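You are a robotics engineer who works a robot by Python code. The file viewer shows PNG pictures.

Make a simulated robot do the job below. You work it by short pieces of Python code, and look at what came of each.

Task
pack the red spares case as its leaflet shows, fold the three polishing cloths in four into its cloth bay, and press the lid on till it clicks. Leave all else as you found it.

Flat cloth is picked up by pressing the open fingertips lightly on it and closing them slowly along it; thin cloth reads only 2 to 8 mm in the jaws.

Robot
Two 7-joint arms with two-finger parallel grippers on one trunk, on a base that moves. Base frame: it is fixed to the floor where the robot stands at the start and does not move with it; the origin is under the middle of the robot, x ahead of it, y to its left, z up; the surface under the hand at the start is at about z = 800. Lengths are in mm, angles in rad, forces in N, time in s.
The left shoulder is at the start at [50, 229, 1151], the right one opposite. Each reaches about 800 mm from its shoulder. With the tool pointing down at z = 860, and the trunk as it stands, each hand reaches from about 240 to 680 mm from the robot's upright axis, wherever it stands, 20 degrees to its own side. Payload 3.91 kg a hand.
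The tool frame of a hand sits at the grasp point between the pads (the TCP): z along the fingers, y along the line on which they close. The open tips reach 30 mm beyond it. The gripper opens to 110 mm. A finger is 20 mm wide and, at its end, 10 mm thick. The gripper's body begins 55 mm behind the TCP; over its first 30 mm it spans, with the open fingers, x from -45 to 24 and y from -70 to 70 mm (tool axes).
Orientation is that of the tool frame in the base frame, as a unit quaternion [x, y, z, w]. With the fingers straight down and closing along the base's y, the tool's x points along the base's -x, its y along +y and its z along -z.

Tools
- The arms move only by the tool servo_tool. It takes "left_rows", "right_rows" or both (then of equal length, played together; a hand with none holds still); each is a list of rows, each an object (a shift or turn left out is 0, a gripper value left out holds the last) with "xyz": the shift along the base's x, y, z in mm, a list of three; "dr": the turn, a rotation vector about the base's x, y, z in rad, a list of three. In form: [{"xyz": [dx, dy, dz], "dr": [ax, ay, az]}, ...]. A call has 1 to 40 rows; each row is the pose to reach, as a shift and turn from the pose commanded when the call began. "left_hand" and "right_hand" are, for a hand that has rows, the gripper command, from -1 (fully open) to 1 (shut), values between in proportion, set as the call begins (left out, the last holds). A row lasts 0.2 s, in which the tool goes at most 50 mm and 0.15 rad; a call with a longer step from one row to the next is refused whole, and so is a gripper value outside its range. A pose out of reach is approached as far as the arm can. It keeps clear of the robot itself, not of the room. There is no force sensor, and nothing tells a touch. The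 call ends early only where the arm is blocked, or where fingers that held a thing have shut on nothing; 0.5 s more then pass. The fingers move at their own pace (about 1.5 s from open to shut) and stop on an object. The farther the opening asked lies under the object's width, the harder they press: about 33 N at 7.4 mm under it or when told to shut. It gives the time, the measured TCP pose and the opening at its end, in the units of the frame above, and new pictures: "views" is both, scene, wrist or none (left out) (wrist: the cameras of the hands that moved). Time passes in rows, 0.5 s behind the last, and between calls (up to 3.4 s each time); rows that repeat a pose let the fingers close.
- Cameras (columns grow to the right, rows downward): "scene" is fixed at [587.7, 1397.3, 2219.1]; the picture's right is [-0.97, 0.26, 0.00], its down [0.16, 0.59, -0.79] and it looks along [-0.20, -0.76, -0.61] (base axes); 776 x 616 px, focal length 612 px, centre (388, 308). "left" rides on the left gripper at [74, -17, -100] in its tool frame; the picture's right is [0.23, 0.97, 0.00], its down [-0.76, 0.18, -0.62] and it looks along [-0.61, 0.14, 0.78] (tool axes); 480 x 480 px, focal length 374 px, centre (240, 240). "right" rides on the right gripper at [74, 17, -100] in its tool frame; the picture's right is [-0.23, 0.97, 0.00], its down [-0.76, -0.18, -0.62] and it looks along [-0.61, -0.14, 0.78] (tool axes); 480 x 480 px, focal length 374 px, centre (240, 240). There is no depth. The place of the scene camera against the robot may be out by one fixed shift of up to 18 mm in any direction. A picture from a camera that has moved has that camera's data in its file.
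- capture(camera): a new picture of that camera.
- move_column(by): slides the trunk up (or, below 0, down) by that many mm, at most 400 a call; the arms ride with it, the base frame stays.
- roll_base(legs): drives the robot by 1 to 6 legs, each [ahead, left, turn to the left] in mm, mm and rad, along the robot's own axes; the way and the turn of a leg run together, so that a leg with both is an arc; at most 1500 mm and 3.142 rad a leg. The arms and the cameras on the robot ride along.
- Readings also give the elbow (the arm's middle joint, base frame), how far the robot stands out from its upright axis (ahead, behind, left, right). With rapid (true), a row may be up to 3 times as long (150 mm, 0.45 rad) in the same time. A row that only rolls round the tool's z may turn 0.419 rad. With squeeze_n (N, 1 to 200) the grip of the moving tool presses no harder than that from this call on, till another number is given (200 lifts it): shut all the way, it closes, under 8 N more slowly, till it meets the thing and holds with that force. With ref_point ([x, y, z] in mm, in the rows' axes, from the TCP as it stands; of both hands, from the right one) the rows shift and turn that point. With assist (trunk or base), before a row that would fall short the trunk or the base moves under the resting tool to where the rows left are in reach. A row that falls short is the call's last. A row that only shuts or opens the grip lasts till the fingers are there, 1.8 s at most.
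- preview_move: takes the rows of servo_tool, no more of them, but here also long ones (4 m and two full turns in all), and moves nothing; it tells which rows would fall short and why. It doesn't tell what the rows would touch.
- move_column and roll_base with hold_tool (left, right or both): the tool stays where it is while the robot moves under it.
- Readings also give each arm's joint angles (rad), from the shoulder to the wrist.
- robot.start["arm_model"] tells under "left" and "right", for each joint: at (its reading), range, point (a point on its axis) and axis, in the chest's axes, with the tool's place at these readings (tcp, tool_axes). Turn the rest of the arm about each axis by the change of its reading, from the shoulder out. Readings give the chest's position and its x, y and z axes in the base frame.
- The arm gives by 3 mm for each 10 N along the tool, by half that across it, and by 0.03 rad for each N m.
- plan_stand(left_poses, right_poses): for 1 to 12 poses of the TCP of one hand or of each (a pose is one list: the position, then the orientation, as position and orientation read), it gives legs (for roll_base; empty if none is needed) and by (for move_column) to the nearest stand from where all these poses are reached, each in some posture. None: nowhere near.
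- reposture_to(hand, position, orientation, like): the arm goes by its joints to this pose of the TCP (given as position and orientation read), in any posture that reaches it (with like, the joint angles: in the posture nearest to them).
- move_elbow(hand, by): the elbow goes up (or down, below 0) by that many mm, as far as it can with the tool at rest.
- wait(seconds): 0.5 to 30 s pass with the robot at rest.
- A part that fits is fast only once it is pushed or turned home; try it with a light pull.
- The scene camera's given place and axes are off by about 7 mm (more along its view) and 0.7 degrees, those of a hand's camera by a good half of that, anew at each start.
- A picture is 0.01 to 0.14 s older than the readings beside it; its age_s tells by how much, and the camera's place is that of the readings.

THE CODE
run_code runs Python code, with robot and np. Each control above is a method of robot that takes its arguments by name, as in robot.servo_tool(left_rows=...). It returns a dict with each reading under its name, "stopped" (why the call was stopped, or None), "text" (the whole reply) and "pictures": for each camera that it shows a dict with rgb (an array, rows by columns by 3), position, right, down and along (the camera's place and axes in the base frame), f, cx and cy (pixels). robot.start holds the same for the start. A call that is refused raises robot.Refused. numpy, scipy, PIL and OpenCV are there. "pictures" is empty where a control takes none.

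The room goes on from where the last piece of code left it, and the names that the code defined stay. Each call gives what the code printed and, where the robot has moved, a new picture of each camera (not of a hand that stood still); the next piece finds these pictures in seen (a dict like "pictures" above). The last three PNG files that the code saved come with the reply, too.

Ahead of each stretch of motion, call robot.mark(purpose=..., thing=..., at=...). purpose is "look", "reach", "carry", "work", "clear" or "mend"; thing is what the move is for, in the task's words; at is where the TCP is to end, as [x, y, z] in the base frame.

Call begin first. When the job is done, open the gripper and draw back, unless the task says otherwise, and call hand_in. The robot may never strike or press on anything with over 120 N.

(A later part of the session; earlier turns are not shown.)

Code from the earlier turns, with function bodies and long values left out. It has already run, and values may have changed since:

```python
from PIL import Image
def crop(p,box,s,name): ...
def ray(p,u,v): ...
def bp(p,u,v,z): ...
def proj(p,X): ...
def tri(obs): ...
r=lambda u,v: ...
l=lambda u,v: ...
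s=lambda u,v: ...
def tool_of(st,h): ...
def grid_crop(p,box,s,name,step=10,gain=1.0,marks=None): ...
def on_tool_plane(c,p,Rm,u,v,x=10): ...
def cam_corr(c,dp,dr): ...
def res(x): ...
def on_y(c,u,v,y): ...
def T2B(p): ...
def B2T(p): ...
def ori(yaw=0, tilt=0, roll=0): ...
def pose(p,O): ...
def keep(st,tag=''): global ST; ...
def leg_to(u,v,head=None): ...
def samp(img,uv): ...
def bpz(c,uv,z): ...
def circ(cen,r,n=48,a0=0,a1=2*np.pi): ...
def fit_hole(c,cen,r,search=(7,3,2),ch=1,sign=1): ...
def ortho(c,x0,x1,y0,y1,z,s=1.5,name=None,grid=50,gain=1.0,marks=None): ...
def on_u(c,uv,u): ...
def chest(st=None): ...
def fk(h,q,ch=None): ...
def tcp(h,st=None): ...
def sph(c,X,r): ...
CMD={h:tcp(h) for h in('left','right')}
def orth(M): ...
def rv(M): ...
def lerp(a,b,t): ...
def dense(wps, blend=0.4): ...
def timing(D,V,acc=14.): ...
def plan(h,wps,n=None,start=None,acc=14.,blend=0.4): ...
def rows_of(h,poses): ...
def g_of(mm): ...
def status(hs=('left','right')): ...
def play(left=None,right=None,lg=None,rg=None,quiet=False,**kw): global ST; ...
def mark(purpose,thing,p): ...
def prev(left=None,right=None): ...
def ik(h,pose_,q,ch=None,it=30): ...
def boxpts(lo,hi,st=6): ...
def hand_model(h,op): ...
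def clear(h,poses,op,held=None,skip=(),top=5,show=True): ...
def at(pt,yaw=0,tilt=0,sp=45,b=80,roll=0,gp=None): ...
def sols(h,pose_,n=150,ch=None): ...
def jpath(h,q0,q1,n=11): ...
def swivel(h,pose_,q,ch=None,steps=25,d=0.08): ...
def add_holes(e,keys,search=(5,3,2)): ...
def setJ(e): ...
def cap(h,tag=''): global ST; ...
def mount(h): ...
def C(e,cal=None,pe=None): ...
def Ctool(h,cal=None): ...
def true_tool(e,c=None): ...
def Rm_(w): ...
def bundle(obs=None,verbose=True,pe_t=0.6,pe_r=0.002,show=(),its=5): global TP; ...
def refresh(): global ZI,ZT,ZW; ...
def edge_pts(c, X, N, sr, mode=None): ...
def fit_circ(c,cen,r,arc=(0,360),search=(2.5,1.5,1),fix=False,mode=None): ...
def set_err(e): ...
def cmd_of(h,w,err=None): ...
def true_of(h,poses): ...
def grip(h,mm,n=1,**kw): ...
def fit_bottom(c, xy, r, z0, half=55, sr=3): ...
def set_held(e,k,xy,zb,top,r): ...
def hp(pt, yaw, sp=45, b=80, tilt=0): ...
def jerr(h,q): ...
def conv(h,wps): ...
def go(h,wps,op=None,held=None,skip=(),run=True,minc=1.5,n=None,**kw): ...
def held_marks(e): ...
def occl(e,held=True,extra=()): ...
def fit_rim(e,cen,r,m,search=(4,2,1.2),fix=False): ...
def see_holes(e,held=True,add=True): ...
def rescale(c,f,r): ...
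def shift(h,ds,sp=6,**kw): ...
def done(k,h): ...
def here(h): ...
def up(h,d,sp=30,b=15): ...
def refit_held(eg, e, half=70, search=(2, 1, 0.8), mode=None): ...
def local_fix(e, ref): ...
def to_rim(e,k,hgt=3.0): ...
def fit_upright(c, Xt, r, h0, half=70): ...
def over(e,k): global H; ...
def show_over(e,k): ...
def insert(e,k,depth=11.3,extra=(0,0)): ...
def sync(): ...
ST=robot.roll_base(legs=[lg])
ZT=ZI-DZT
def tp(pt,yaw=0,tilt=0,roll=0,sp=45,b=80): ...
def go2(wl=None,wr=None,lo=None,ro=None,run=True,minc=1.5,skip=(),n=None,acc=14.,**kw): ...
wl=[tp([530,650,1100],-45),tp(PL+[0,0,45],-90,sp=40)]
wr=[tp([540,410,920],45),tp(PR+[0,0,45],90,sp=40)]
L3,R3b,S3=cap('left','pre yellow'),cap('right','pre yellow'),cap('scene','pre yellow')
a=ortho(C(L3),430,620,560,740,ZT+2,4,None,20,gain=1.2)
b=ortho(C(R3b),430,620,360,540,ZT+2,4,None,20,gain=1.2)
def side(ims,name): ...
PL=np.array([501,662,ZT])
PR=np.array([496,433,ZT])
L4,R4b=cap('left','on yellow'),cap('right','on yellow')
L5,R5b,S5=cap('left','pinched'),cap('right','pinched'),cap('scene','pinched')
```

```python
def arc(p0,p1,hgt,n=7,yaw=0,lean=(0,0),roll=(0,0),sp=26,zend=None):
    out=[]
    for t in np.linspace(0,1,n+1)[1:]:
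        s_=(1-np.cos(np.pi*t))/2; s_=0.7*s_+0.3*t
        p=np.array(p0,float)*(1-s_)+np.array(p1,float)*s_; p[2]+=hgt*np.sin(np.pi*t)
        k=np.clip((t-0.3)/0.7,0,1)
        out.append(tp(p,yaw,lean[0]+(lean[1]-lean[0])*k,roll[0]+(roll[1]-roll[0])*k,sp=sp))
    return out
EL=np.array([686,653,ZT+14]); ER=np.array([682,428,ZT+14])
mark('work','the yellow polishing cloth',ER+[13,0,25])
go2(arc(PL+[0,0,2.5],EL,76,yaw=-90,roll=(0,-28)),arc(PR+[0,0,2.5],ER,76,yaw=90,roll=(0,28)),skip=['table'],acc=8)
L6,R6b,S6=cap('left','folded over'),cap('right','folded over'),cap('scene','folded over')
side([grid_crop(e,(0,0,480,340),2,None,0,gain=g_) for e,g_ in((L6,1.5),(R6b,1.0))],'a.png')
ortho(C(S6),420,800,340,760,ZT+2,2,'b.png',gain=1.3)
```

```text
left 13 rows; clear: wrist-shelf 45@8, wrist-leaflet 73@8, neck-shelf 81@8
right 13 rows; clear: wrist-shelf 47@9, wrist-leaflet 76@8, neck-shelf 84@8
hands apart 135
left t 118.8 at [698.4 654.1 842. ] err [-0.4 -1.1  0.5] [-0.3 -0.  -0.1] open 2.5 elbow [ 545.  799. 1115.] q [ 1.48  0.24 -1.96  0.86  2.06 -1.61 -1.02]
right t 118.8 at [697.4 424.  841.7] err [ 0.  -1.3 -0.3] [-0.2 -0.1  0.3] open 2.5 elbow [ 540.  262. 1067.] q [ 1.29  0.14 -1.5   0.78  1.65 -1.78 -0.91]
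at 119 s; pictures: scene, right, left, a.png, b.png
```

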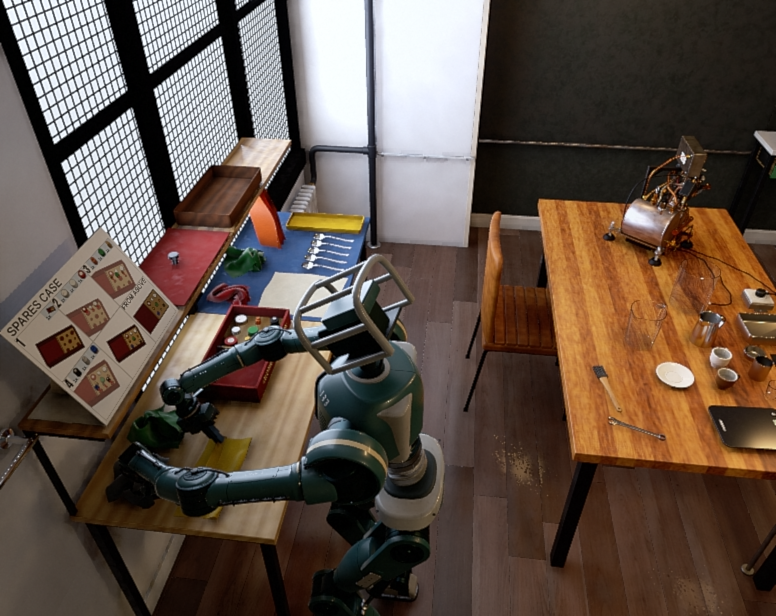

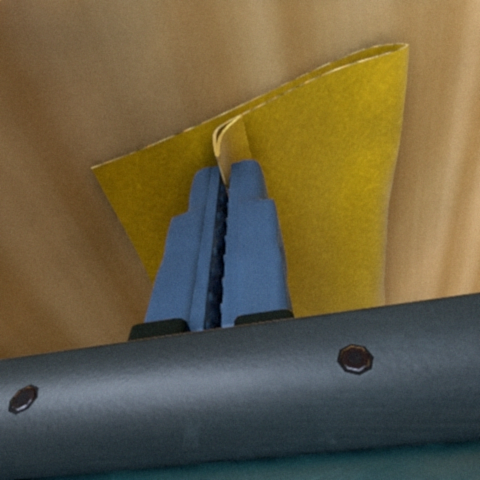

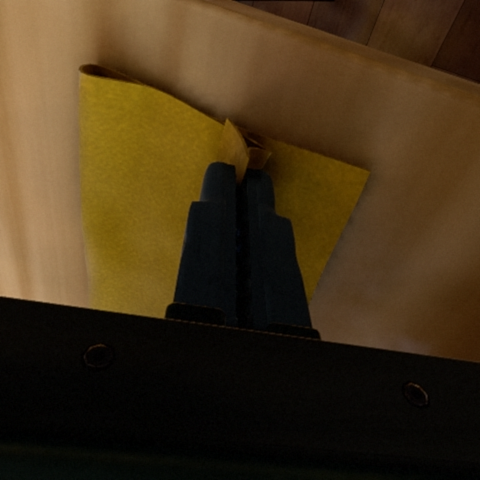

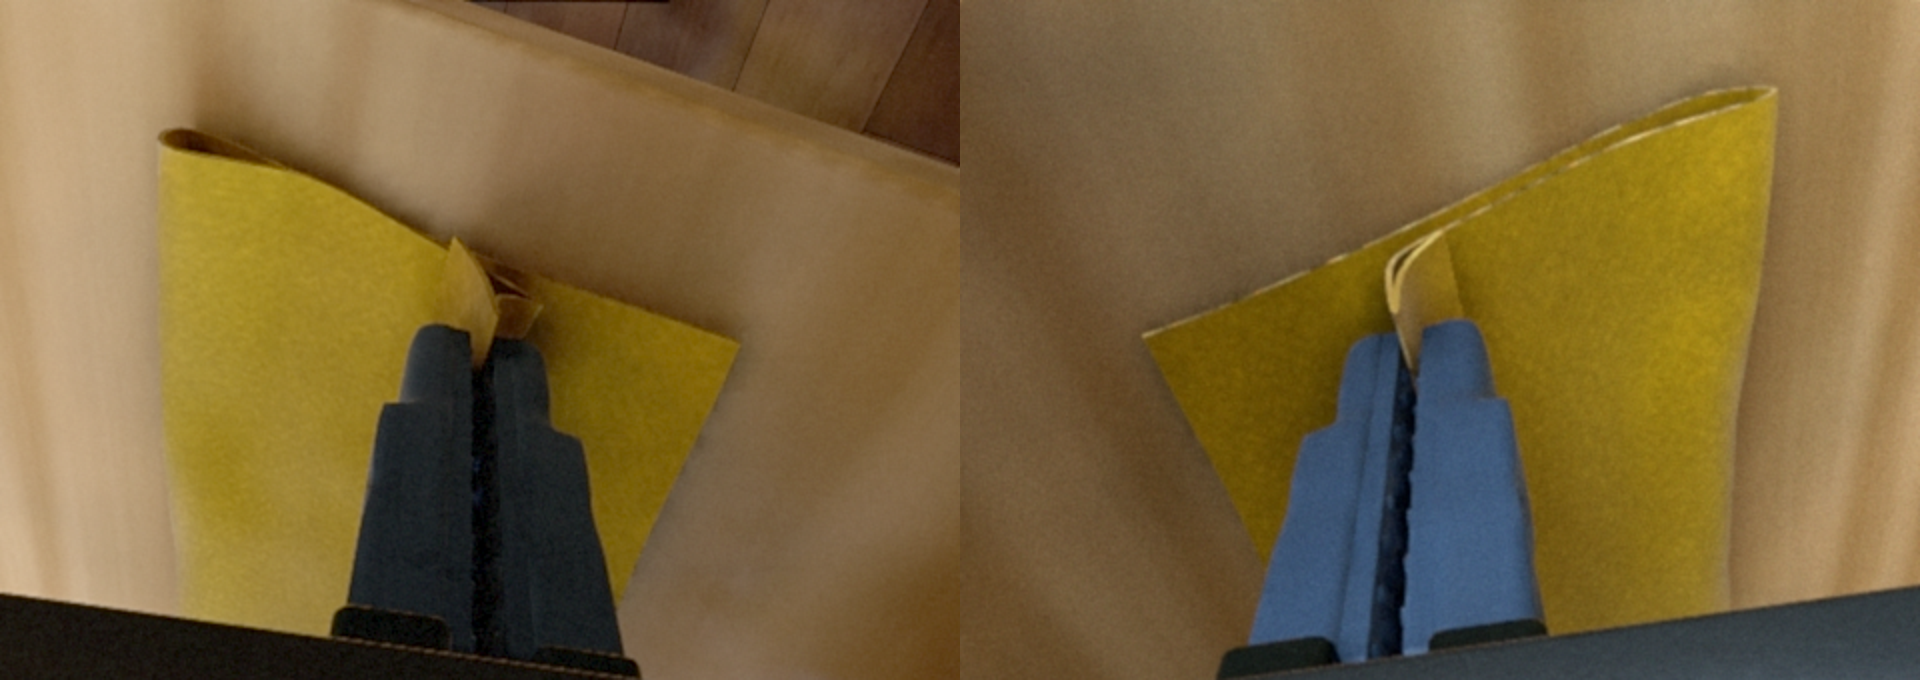

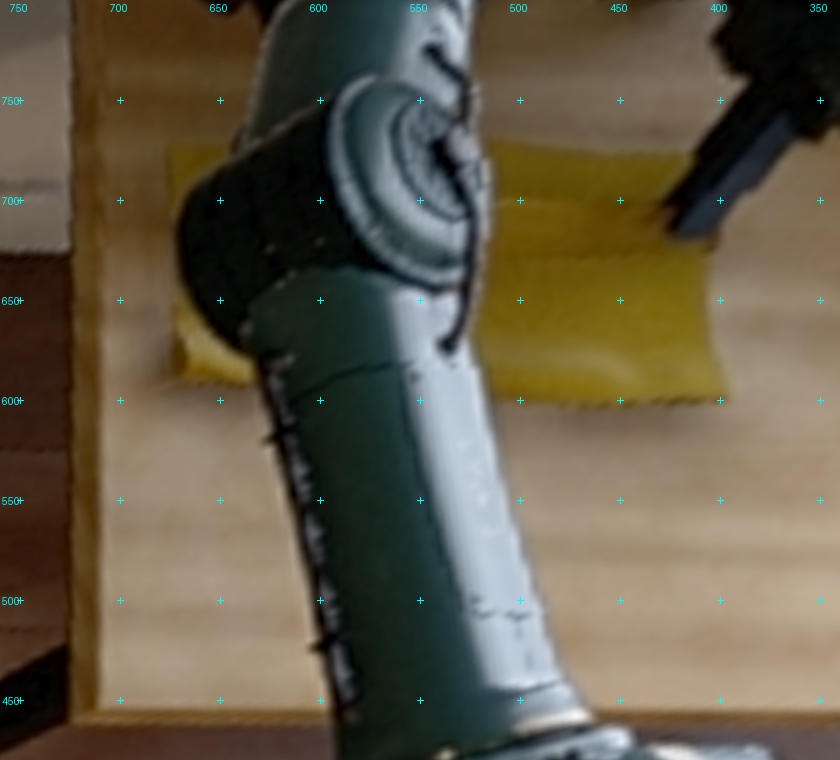

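```python
go2([tp([678,654,ZT+26],-90,0,-28,sp=12),tp([671,654,ZT+15],-90,0,-28,sp=10)],[tp([678,429,ZT+24],90,0,28,sp=12),tp([673,429,ZT+15],90,0,28,sp=10)],skip=['table'])
L6,R6b=cap('left','eased'),cap('right','eased')
mark('clear','the yellow polishing cloth',[690,429,ZT+90])
play(left=[CMD['left']],right=[CMD['right']],lg=22,rg=22)
L7,R7b=cap('left','opened'),cap('right','opened')
side([grid_crop(e,(40,20,440,300),2,None,0,gain=g_) for e,g_ in((L6,1.5),(R6b,1.0))],'a.png')
side([grid_crop(e,(40,20,440,300),2,None,0,gain=g_) for e,g_ in((L7,1.5),(R7b,1.0))],'b.png')
```

```text
left 3 rows; clear: wrist-shelf 79@0, wrist-leaflet 108@0, neck-shelf 115@0
right 3 rows; clear: wrist-shelf 81@0, cam-wL 93@2, wrist-leaflet 109@0
hands apart 135
left t 119.9 at [683.7 655.4 842. ] err [-0.2 -0.7 -0.5] [-0.2 -0.1 -0.1] open 2.5 elbow [ 543.  814. 1124.] q [ 1.51  0.29 -2.    0.98  2.08 -1.56 -0.96]
right t 119.9 at [687.8 425.9 842.8] err [-0.7 -0.5 -0.1] [-0.2 -0.1  0.3] open 2.5 elbow [ 538.  251. 1065.] q [ 1.28  0.18 -1.5   0.86  1.65 -1.78 -0.86]
left t 120.8 at [683.7 655.1 842.5] err [-0.1 -1.   0. ] [-0.2 -0.1 -0.1] open 22.3 elbow [ 543.  814. 1124.] q [ 1.51  0.29 -2.    0.98  2.08 -1.56 -0.96]
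right t 120.8 at [688.1 425.7 843. ] err [-0.4 -0.7  0.1] [-0.1  0.   0.1] open 22.3 elbow [ 538.  251. 1065.] q [ 1.28  0.18 -1.5   0.86  1.65 -1.78 -0.86]
at 121 s; pictures: scene, right, left, a.png, b.png
```

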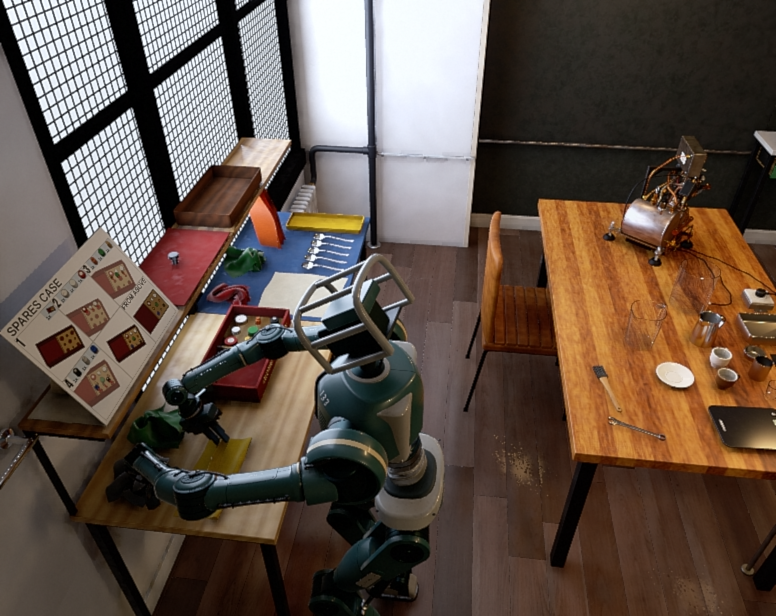

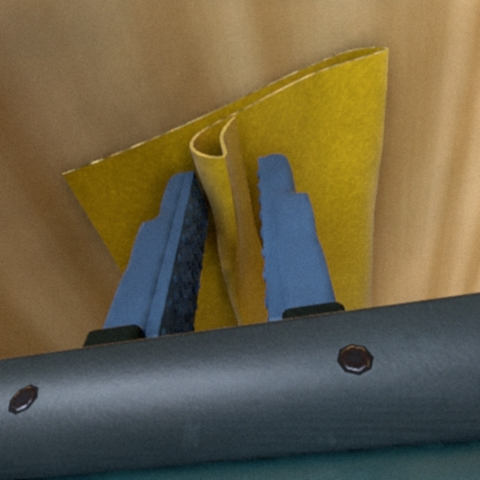

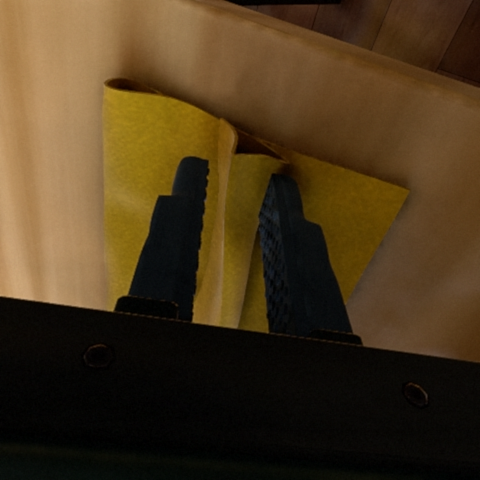

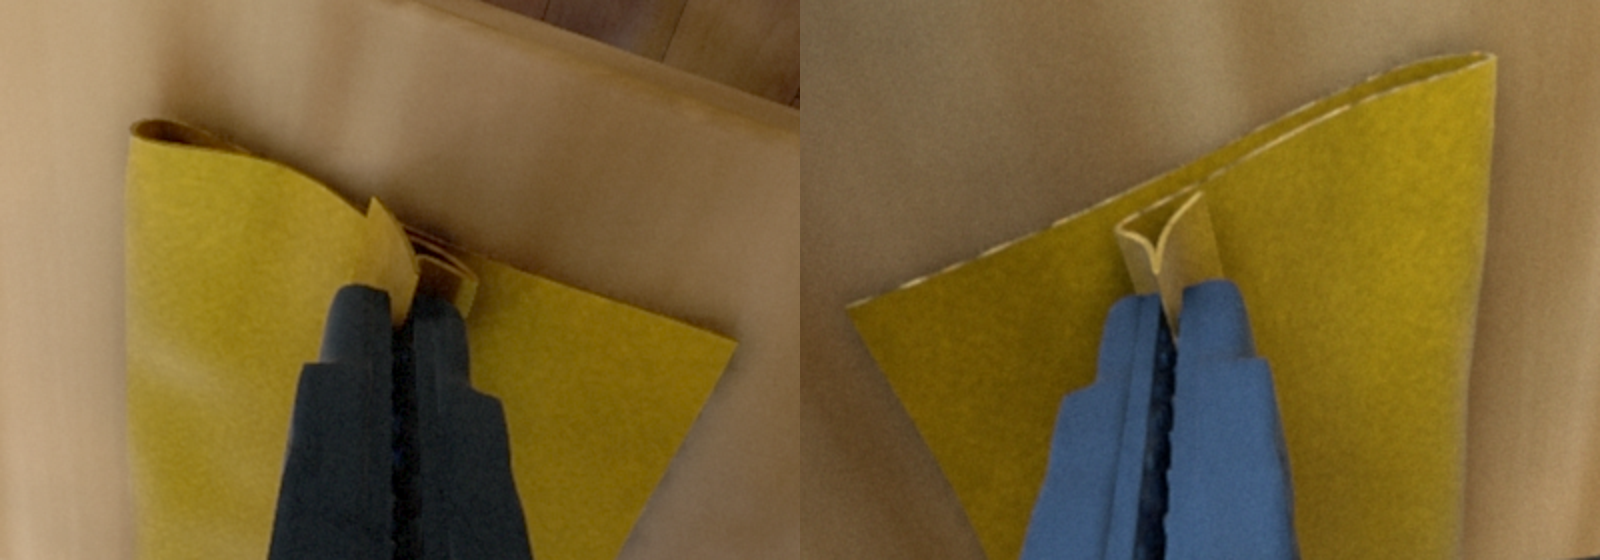

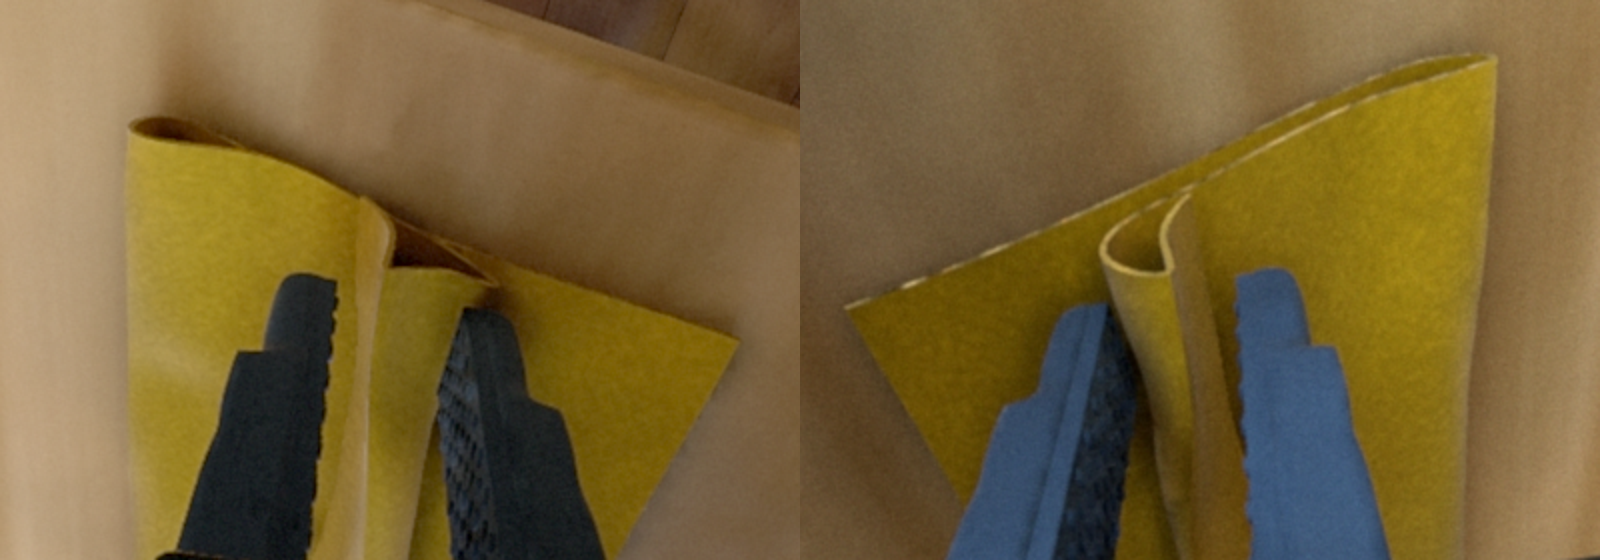

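```python
def on_v(c,uv,v):
    d=ray(c,*uv); return c['position']+d*(v-c['position'][1])/d[1]
c=C(R7b); print([on_v(c,uv,407).round(0) for uv in((235.5,114),(190,145),(224,156),(389,49))],bpz(c,(62,173),ZT+1).round(0),bpz(c,(235.5,114),ZT+3.5).round(0))
c=C(L7); print([on_v(c,uv,674).round(0) for uv in((220,118),(235,152),(288,162),(104,83))],bpz(c,(410,190),ZT+1).round(0),bpz(c,(220,118),ZT+3.5).round(0))
def fin(h,pt,yaw,roll,op,side_,tilt=0,sp=20,b=30):
    return at(pt,yaw,tilt,sp,b,roll,gp=[0,side_*(op/2+0.9),27.7])
for h,y,sg,rl in(('left',-90,-1,12),('right',90,1,-12)):
    w_=fin(h,[650,500,ZT+7],y,rl,44,sg); print(w_[1][:,2].round(2),(w_[0]+w_[1]@[0,-sg*23,27.7]).round(0))
```

```text
[array([660., 407., 807.]), array([683., 407., 817.]), array([679., 407., 835.]), array([584., 407., 805.])] [725. 404. 803.] [660. 408. 805.]
[array([655., 674., 809.]), array([672., 674., 829.]), array([688., 674., 820.]), array([610., 674., 822.])] [729. 675. 803.] [653. 672. 805.]
[ 0.21  0.   -0.98] [695. 500. 818.]
[ 0.21 -0.   -0.98] [695. 500. 818.]
at 121 s; pictures: none, as the robot has not moved
```

```python
mark('mend','the hem of the yellow polishing cloth',[765,460,ZT+40])
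def sweep(h,y,sg,rl,v,u0):
    f=lambda u,z,sp,r_=rl,vv=v:fin(h,[u,vv,ZT+z],y,r_,44,sg,sp=sp)
    v0=here(h)[0][1]
    return [f(u0+2,24,25,-rl*0.6,v0*.7+v*.3),f(u0-6,12,25,rl,v),f(u0,7,12),f(u0+20,8,14),f(u0+50,12,16),f(u0+80,8,16),f(u0+100,9,16),f(u0+104,35,25)]
go2(sweep('left',-90,-1,12,625,640),sweep('right',90,1,-12,455,645),44,44,skip=['table'])
L8,R8b,S8=cap('left','swept'),cap('right','swept'),cap('scene','swept')
side([ortho(C(e),560,800,v0,v0+200,ZT+3,3,None,20,gain=g_) for e,g_,v0 in((L8,1.5,520),(R8b,1.0,360))],'a.png')
```

```text
left 19 rows; clear: wrist-shelf 57@18, wrist-leaflet 87@18, neck-shelf 88@18
right 19 rows; clear: wrist-shelf 54@18, wrist-leaflet 85@18, neck-shelf 86@18
hands apart 80
left t 125.0 at [760.2 626.  870.1] err [-0.4 -1.3  0.1] [ 0.1  0.1 -0.3] open 44.3 elbow [ 538.  834. 1173.] q [ 1.68  0.35 -2.06  1.34  1.6  -1.03 -0.56]
right t 125.0 at [768.1 451.4 870.7] err [-0.4 -0.7 -0.3] [-0.   0.3  0.1] open 44.3 elbow [ 539.  222. 1093.] q [ 1.38  0.27 -1.57  1.22  1.24 -1.34 -0.59]
at 125 s; pictures: scene, right, left, a.png
```

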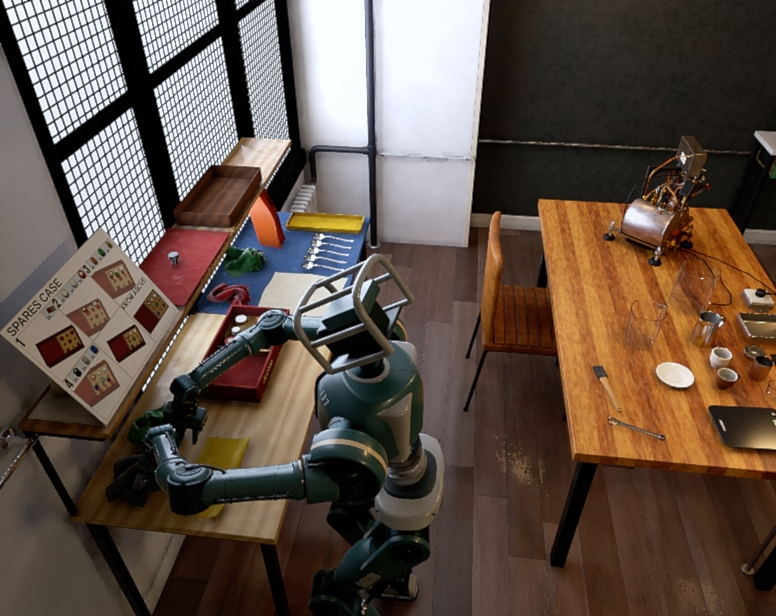

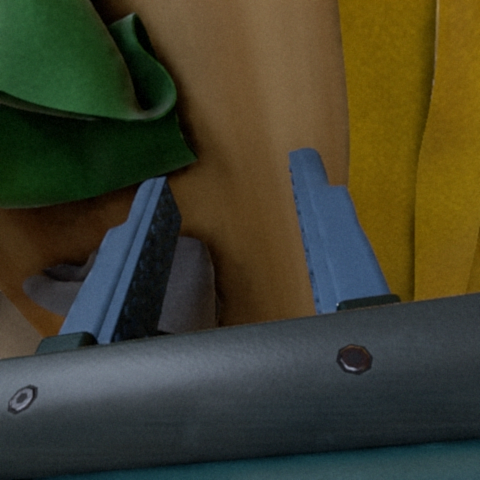

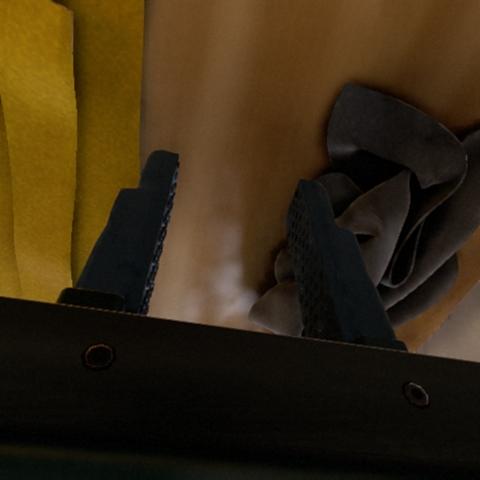

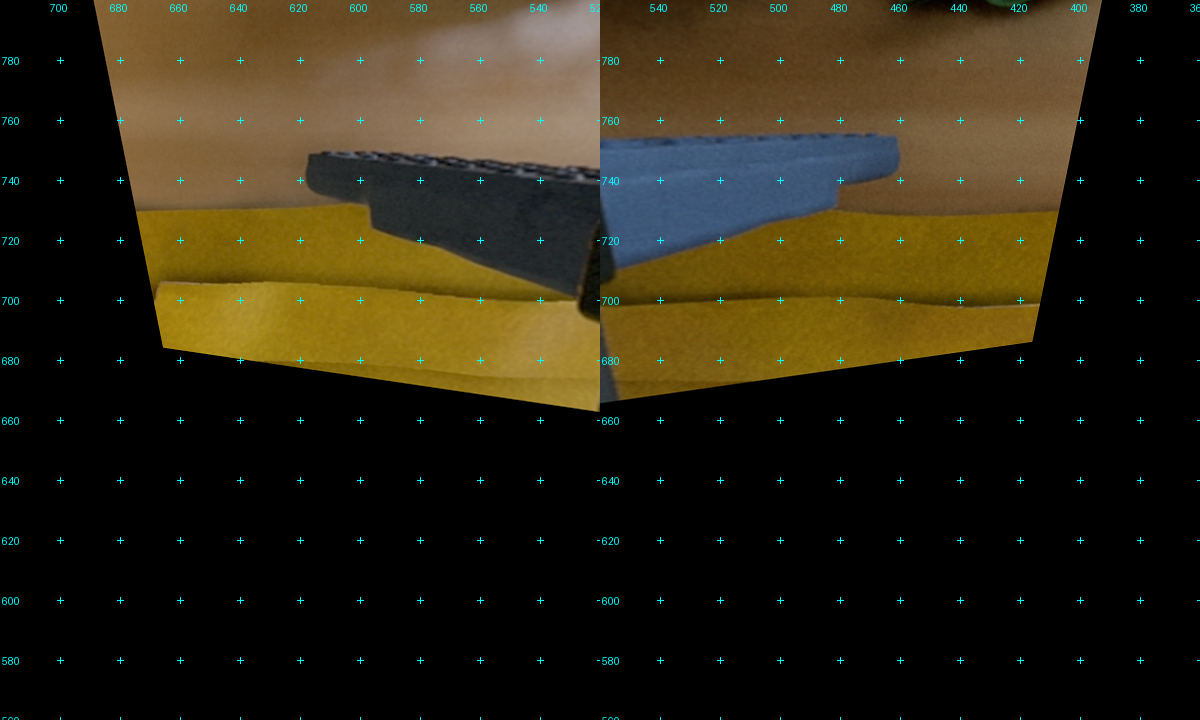

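```python
side([grid_crop(L8,(0,0,170,300),4,None,0,gain=1.7),grid_crop(R8b,(320,0,480,300),4,None,0,gain=1.6)],'a.png')
ortho(C(S8),540,800,360,720,ZT+3,3,'b.png',20,gain=1.6)
```

```text
at 125 s; pictures: a.png, b.png
```

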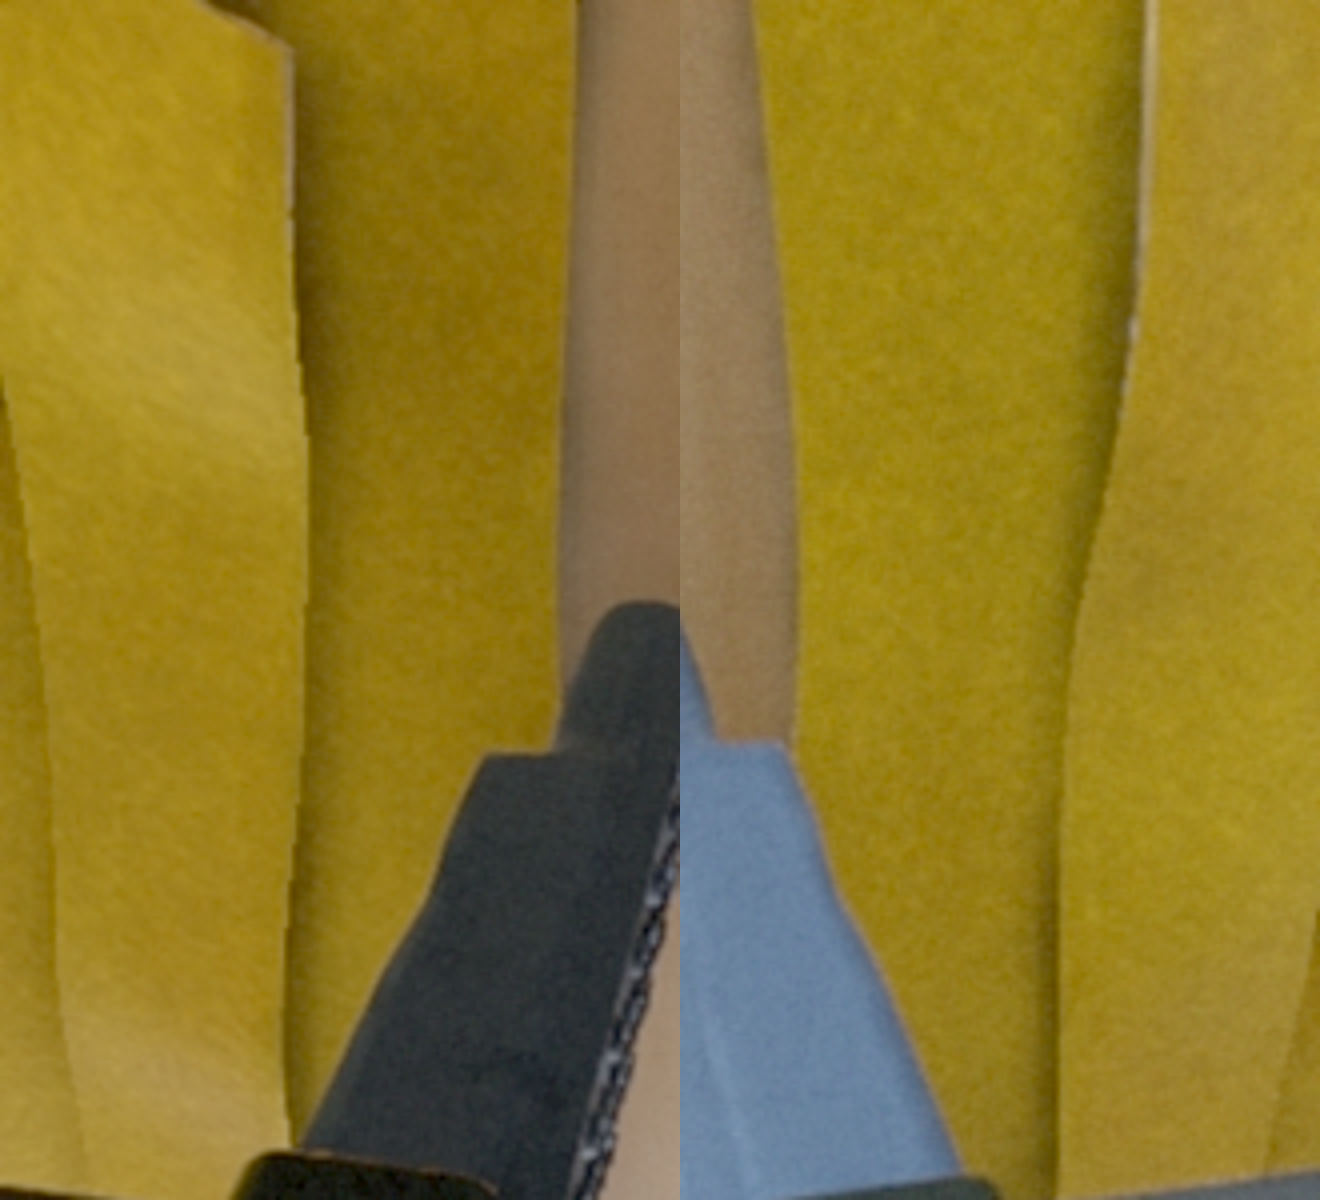

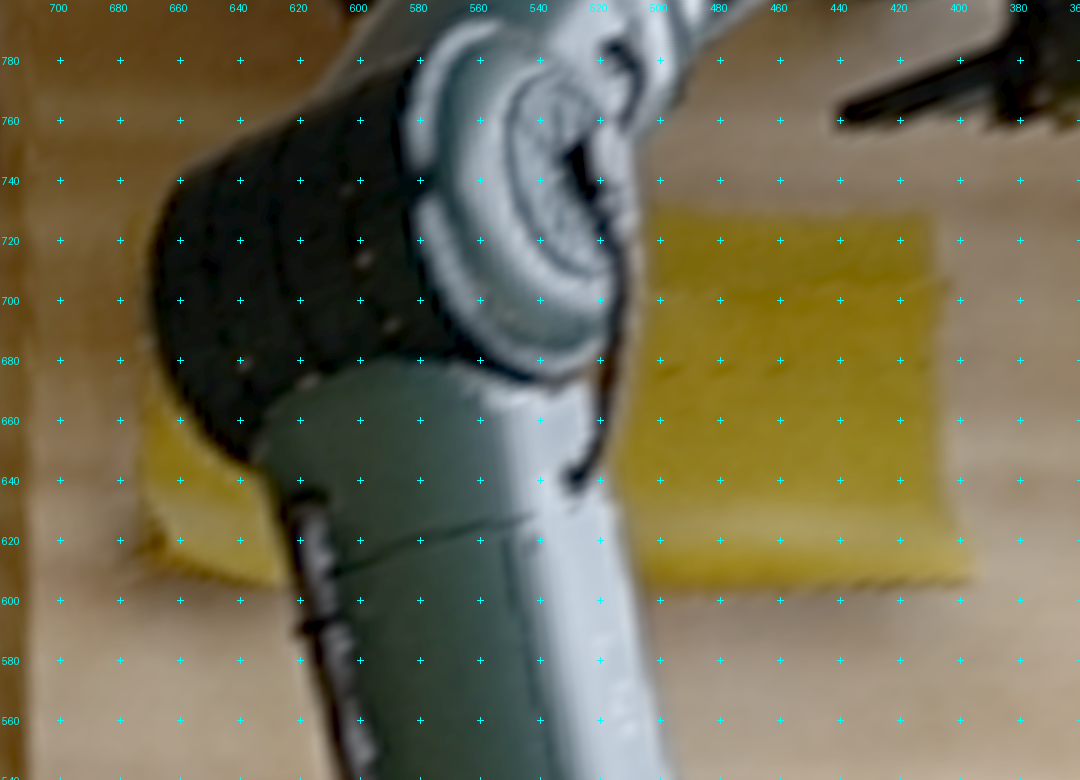

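```python
def drag(h,y,sg,rl,v,u0):
    f=lambda u,z,sp,b=5:fin(h,[u,v,ZT+z],y,rl,44,sg,sp=sp,b=b)
    return [f(u0,24,25,10),f(u0,5.8,9,2),f(u0+8,3.8,5),f(u0+30,3.3,7)]
go2(drag('left',-90,-1,12,635,702),drag('right',90,1,-12,445,697),skip=['table'])
L9,R9b,S9=cap('left','dragged'),cap('right','dragged'),cap('scene','dragged')
side([ortho(C(e),600,800,v0,v0+200,ZT+3,3,None,20,gain=g_) for e,g_,v0 in((L9,1.5,520),(R9b,1.3,360))],'a.png')
```

```text
left 10 rows; clear: wrist-shelf 65@0, neck-shelf 94@0, wrist-leaflet 95@0
right 10 rows; clear: wrist-shelf 62@0, neck-shelf 92@0, wrist-leaflet 92@0
hands apart 85
left t 127.5 at [748.  636.2 840.8] err [-0.7 -1.2  2.6] [ 0.1  0.2 -0.3] open 44.3 elbow [ 536.  842. 1162.] q [ 1.64  0.37 -2.1   1.38  1.55 -0.98 -0.53]
right t 127.5 at [745.9 441.6 841.5] err [-0.7 -0.6  2.3] [0.1 0.3 0.1] open 44.3 elbow [ 532.  203. 1079.] q [ 1.33  0.34 -1.6   1.32  1.19 -1.3  -0.52]
at 128 s; pictures: scene, right, left, a.png
```

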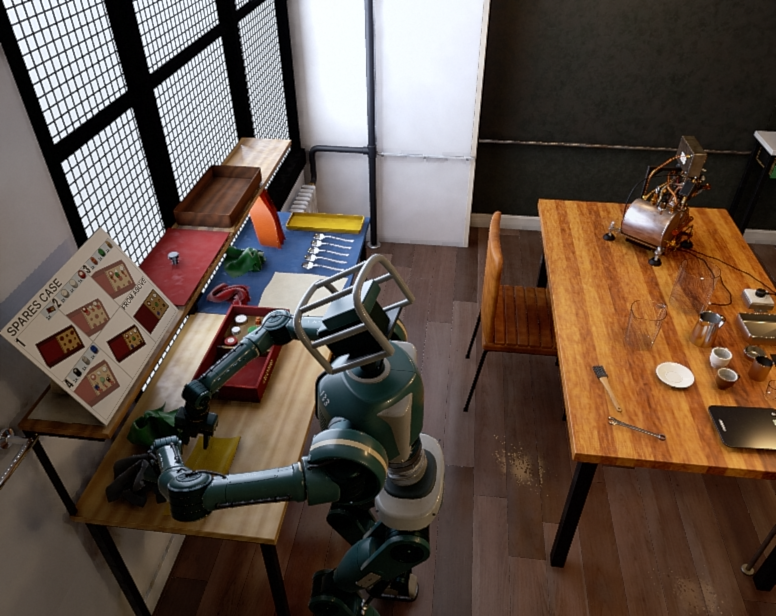

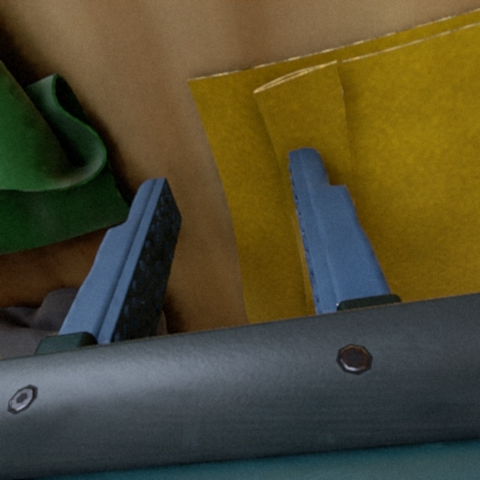

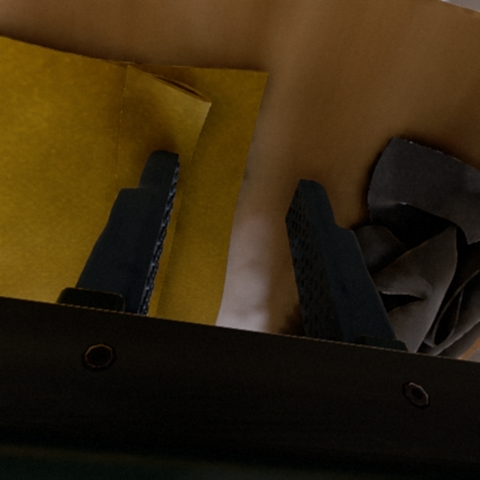

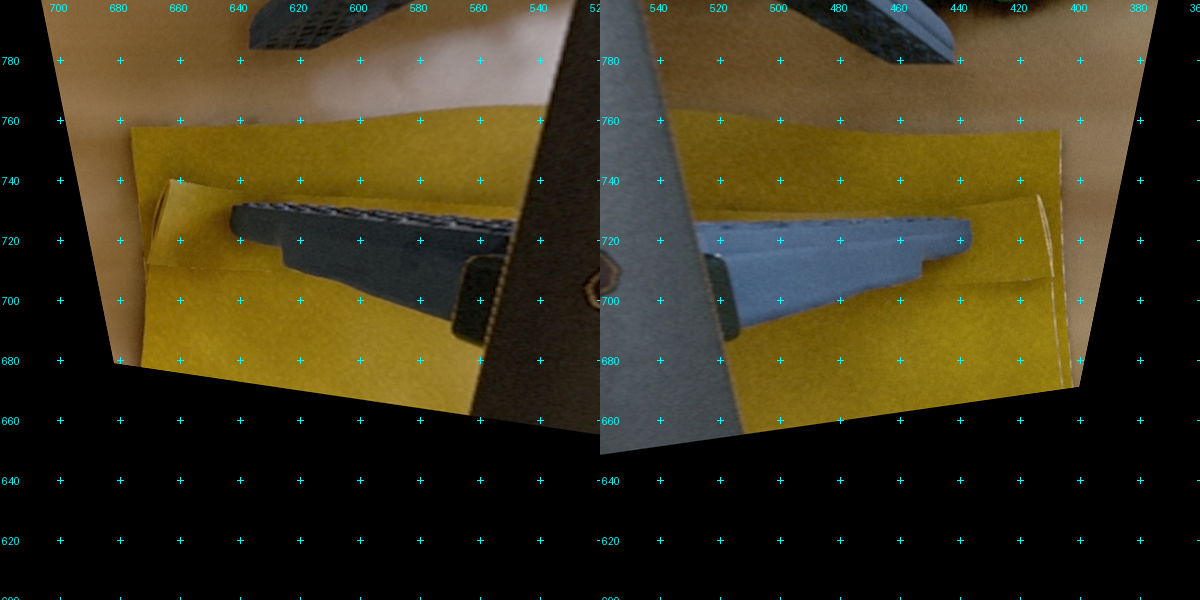

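```python
mark('mend','the hem of the yellow polishing cloth',[640,440,ZT+30])
wl=[up('left',[-4,0,26],20,12),tp([642,640,ZT+35],-90,sp=35)]; wr=[up('right',[-4,0,26],20,12),tp([638,440,ZT+35],90,sp=35)]
go2(wl,wr,24,24,skip=['table'])
La,Ra,Sa=cap('left','pre fold edge'),cap('right','pre fold edge'),cap('scene','pre fold edge')
side([ortho(C(e),580,780,v0,v0+200,ZT+3,3,None,20,gain=g_) for e,g_,v0 in((La,1.5,520),(Ra,1.1,360))],'a.png')
```

```text
left 6 rows; clear: wrist-shelf 75@1, neck-shelf 102@1, wrist-leaflet 104@1
right 6 rows; clear: wrist-shelf 78@1, neck-shelf 105@1, wrist-leaflet 107@1
hands apart 100
left t 129.3 at [642.  640.5 865.9] err [-0.1 -1.4  0.2] [ 0.   0.1 -0.1] open 24.5 elbow [ 518.  880. 1190.] q [ 1.75  0.51 -2.11  1.74  1.66 -1.1  -0.41]
right t 129.3 at [640.8 436.6 866.8] err [-0.3 -1.4  0.5] [-0.1  0.2 -0.1] open 24.5 elbow [ 519.  163. 1087.] q [ 1.34  0.47 -1.58  1.68  1.35 -1.49 -0.34]
at 129 s; pictures: scene, right, left, a.png
```

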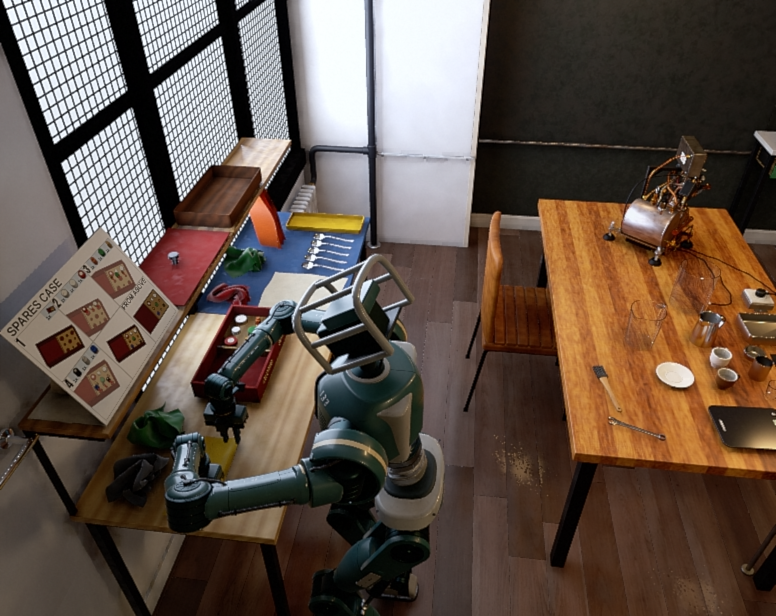

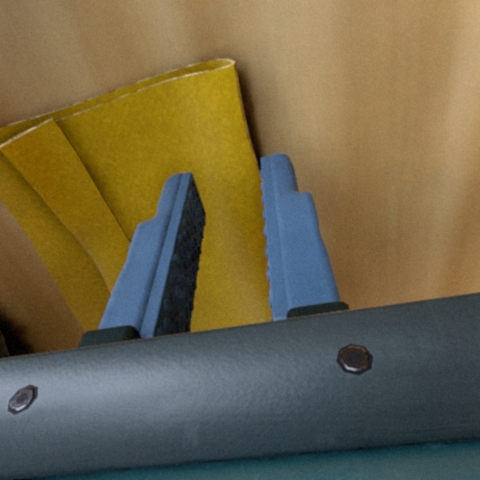

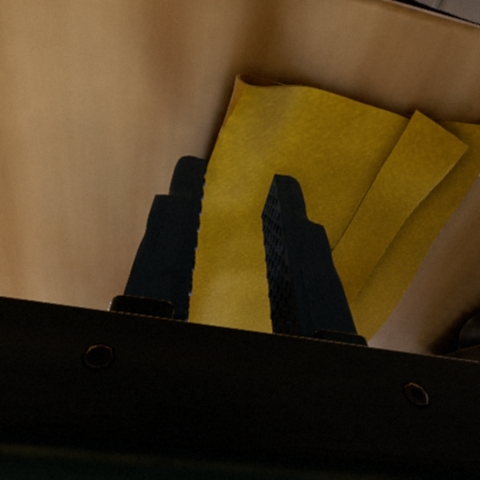

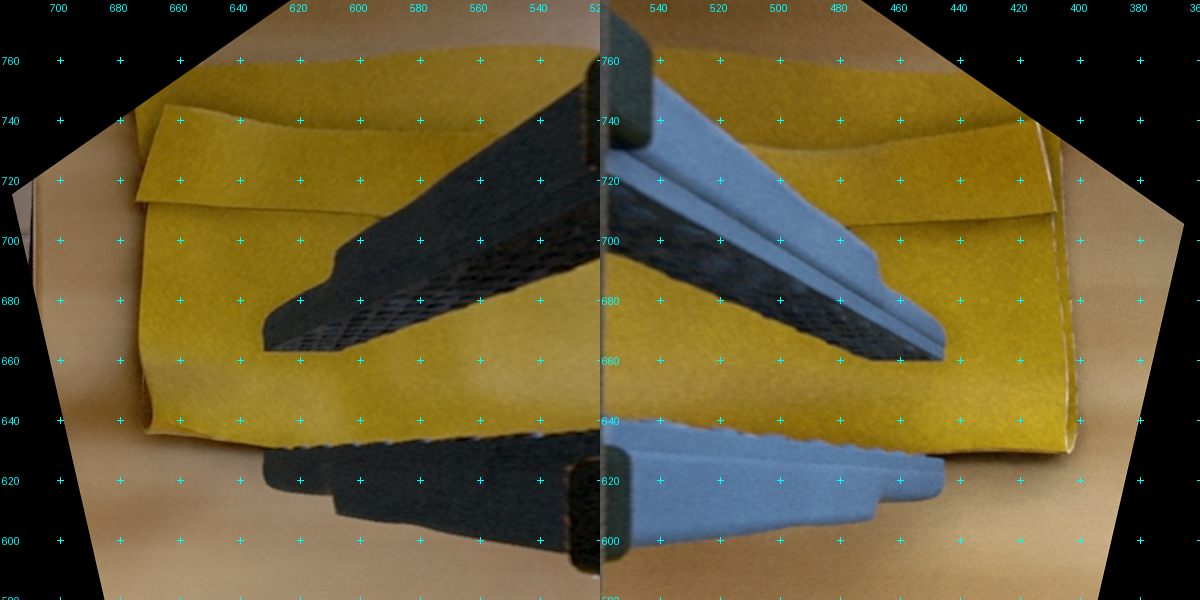

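```python
set_err(La); set_err(Ra)
PL=np.array([641.5,640,ZT]); PR=np.array([639.5,440,ZT])
go2([tp(PL+[0,0,12],-90,sp=20,b=4),tp(PL+[0,0,2.2],-90,sp=6)],[tp(PR+[0,0,12],90,sp=20,b=4),tp(PR+[0,0,2.2],90,sp=6)],skip=['table'])
play(left=[CMD['left']],right=[CMD['right']],lg=0,rg=0,squeeze_n=25)
assert ST['left_opening']>1.5 and ST['right_opening']>1.5
Lb,Rb=cap('left','edge pinched'),cap('right','edge pinched')
go2([tp(PL+[10,0,60],-90,sp=35),tp(PL+[20,0,155],-90,sp=40)],[tp(PR+[10,0,60],90,sp=35),tp(PR+[20,0,155],90,sp=40)],skip=['table'],acc=20)
Lc,Rc,Sc_=cap('left','hanging'),cap('right','hanging'),cap('scene','hanging')
side([grid_crop(e,(130,40,340,270),3,None,0,gain=g_) for e,g_ in((Lb,1.5),(Rb,1.0))],'a.png')
side([grid_crop(e,(130,0,340,270),3,None,0,gain=g_) for e,g_ in((Lc,1.5),(Rc,1.0))]+[grid_crop(Sc_,(150,370,290,520),5,None,0,gain=1.4)],'b.png')
```

```text
left 4 rows; clear: wrist-shelf 120@0, neck-shelf 145@0, wrist-leaflet 146@0
right 4 rows; clear: cam-wF 99@3, cam-wL 99@3, wrist-shelf 123@0
hands apart 110
left t 130.4 at [641.4 640.9 834.1] err [-0.2 -1.3  2. ] [-0.1  0.1 -0.2] open 24.5 elbow [ 523.  873. 1174.] q [ 1.69  0.48 -2.15  1.7   1.62 -1.04 -0.4 ]
right t 130.4 at [642.7 437.8 834.4] err [ 0.2 -0.7  1.6] [-0.1  0.1  0.2] open 24.5 elbow [ 517.  168. 1070.] q [ 1.29  0.45 -1.6   1.63  1.3  -1.43 -0.36]
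left t 131.9 at [640.5 640.4 833.7] err [-1.1 -1.9  1.6] [ 0.1 -0.2 -0.4] open 2.2 elbow [ 523.  872. 1175.] q [ 1.69  0.48 -2.15  1.71  1.61 -1.04 -0.39]
right t 131.9 at [642.1 438.7 835.3] err [-0.4  0.1  2.5] [ 0.1  0.1 -0. ] open 2.2 elbow [ 517.  168. 1070.] q [ 1.29  0.45 -1.6   1.64  1.3  -1.43 -0.36]
left 6 rows; clear: neck-shelf 74@5, wrist-shelf 74@5, body-shelf 81@5
right 6 rows; clear: neck-shelf 76@5, wrist-shelf 76@5, body-shelf 82@5
hands apart 110
left t 133.6 at [660.9 640.5 984.8] err [-0.2 -1.6 -0.3] [ 0.1 -0.  -0.3] open 2.2 elbow [ 502.  886. 1244.] q [ 1.94  0.53 -1.99  1.7   1.87 -1.32 -0.51]
right t 133.6 at [661.9 438.1 986.4] err [-0.  -0.7  0.5] [ 0.1  0.2 -0.1] open 2.2 elbow [ 530.  170. 1144.] q [ 1.54  0.45 -1.45  1.64  1.54 -1.68 -0.38]
at 134 s; pictures: scene, right, left, a.png, b.png
```

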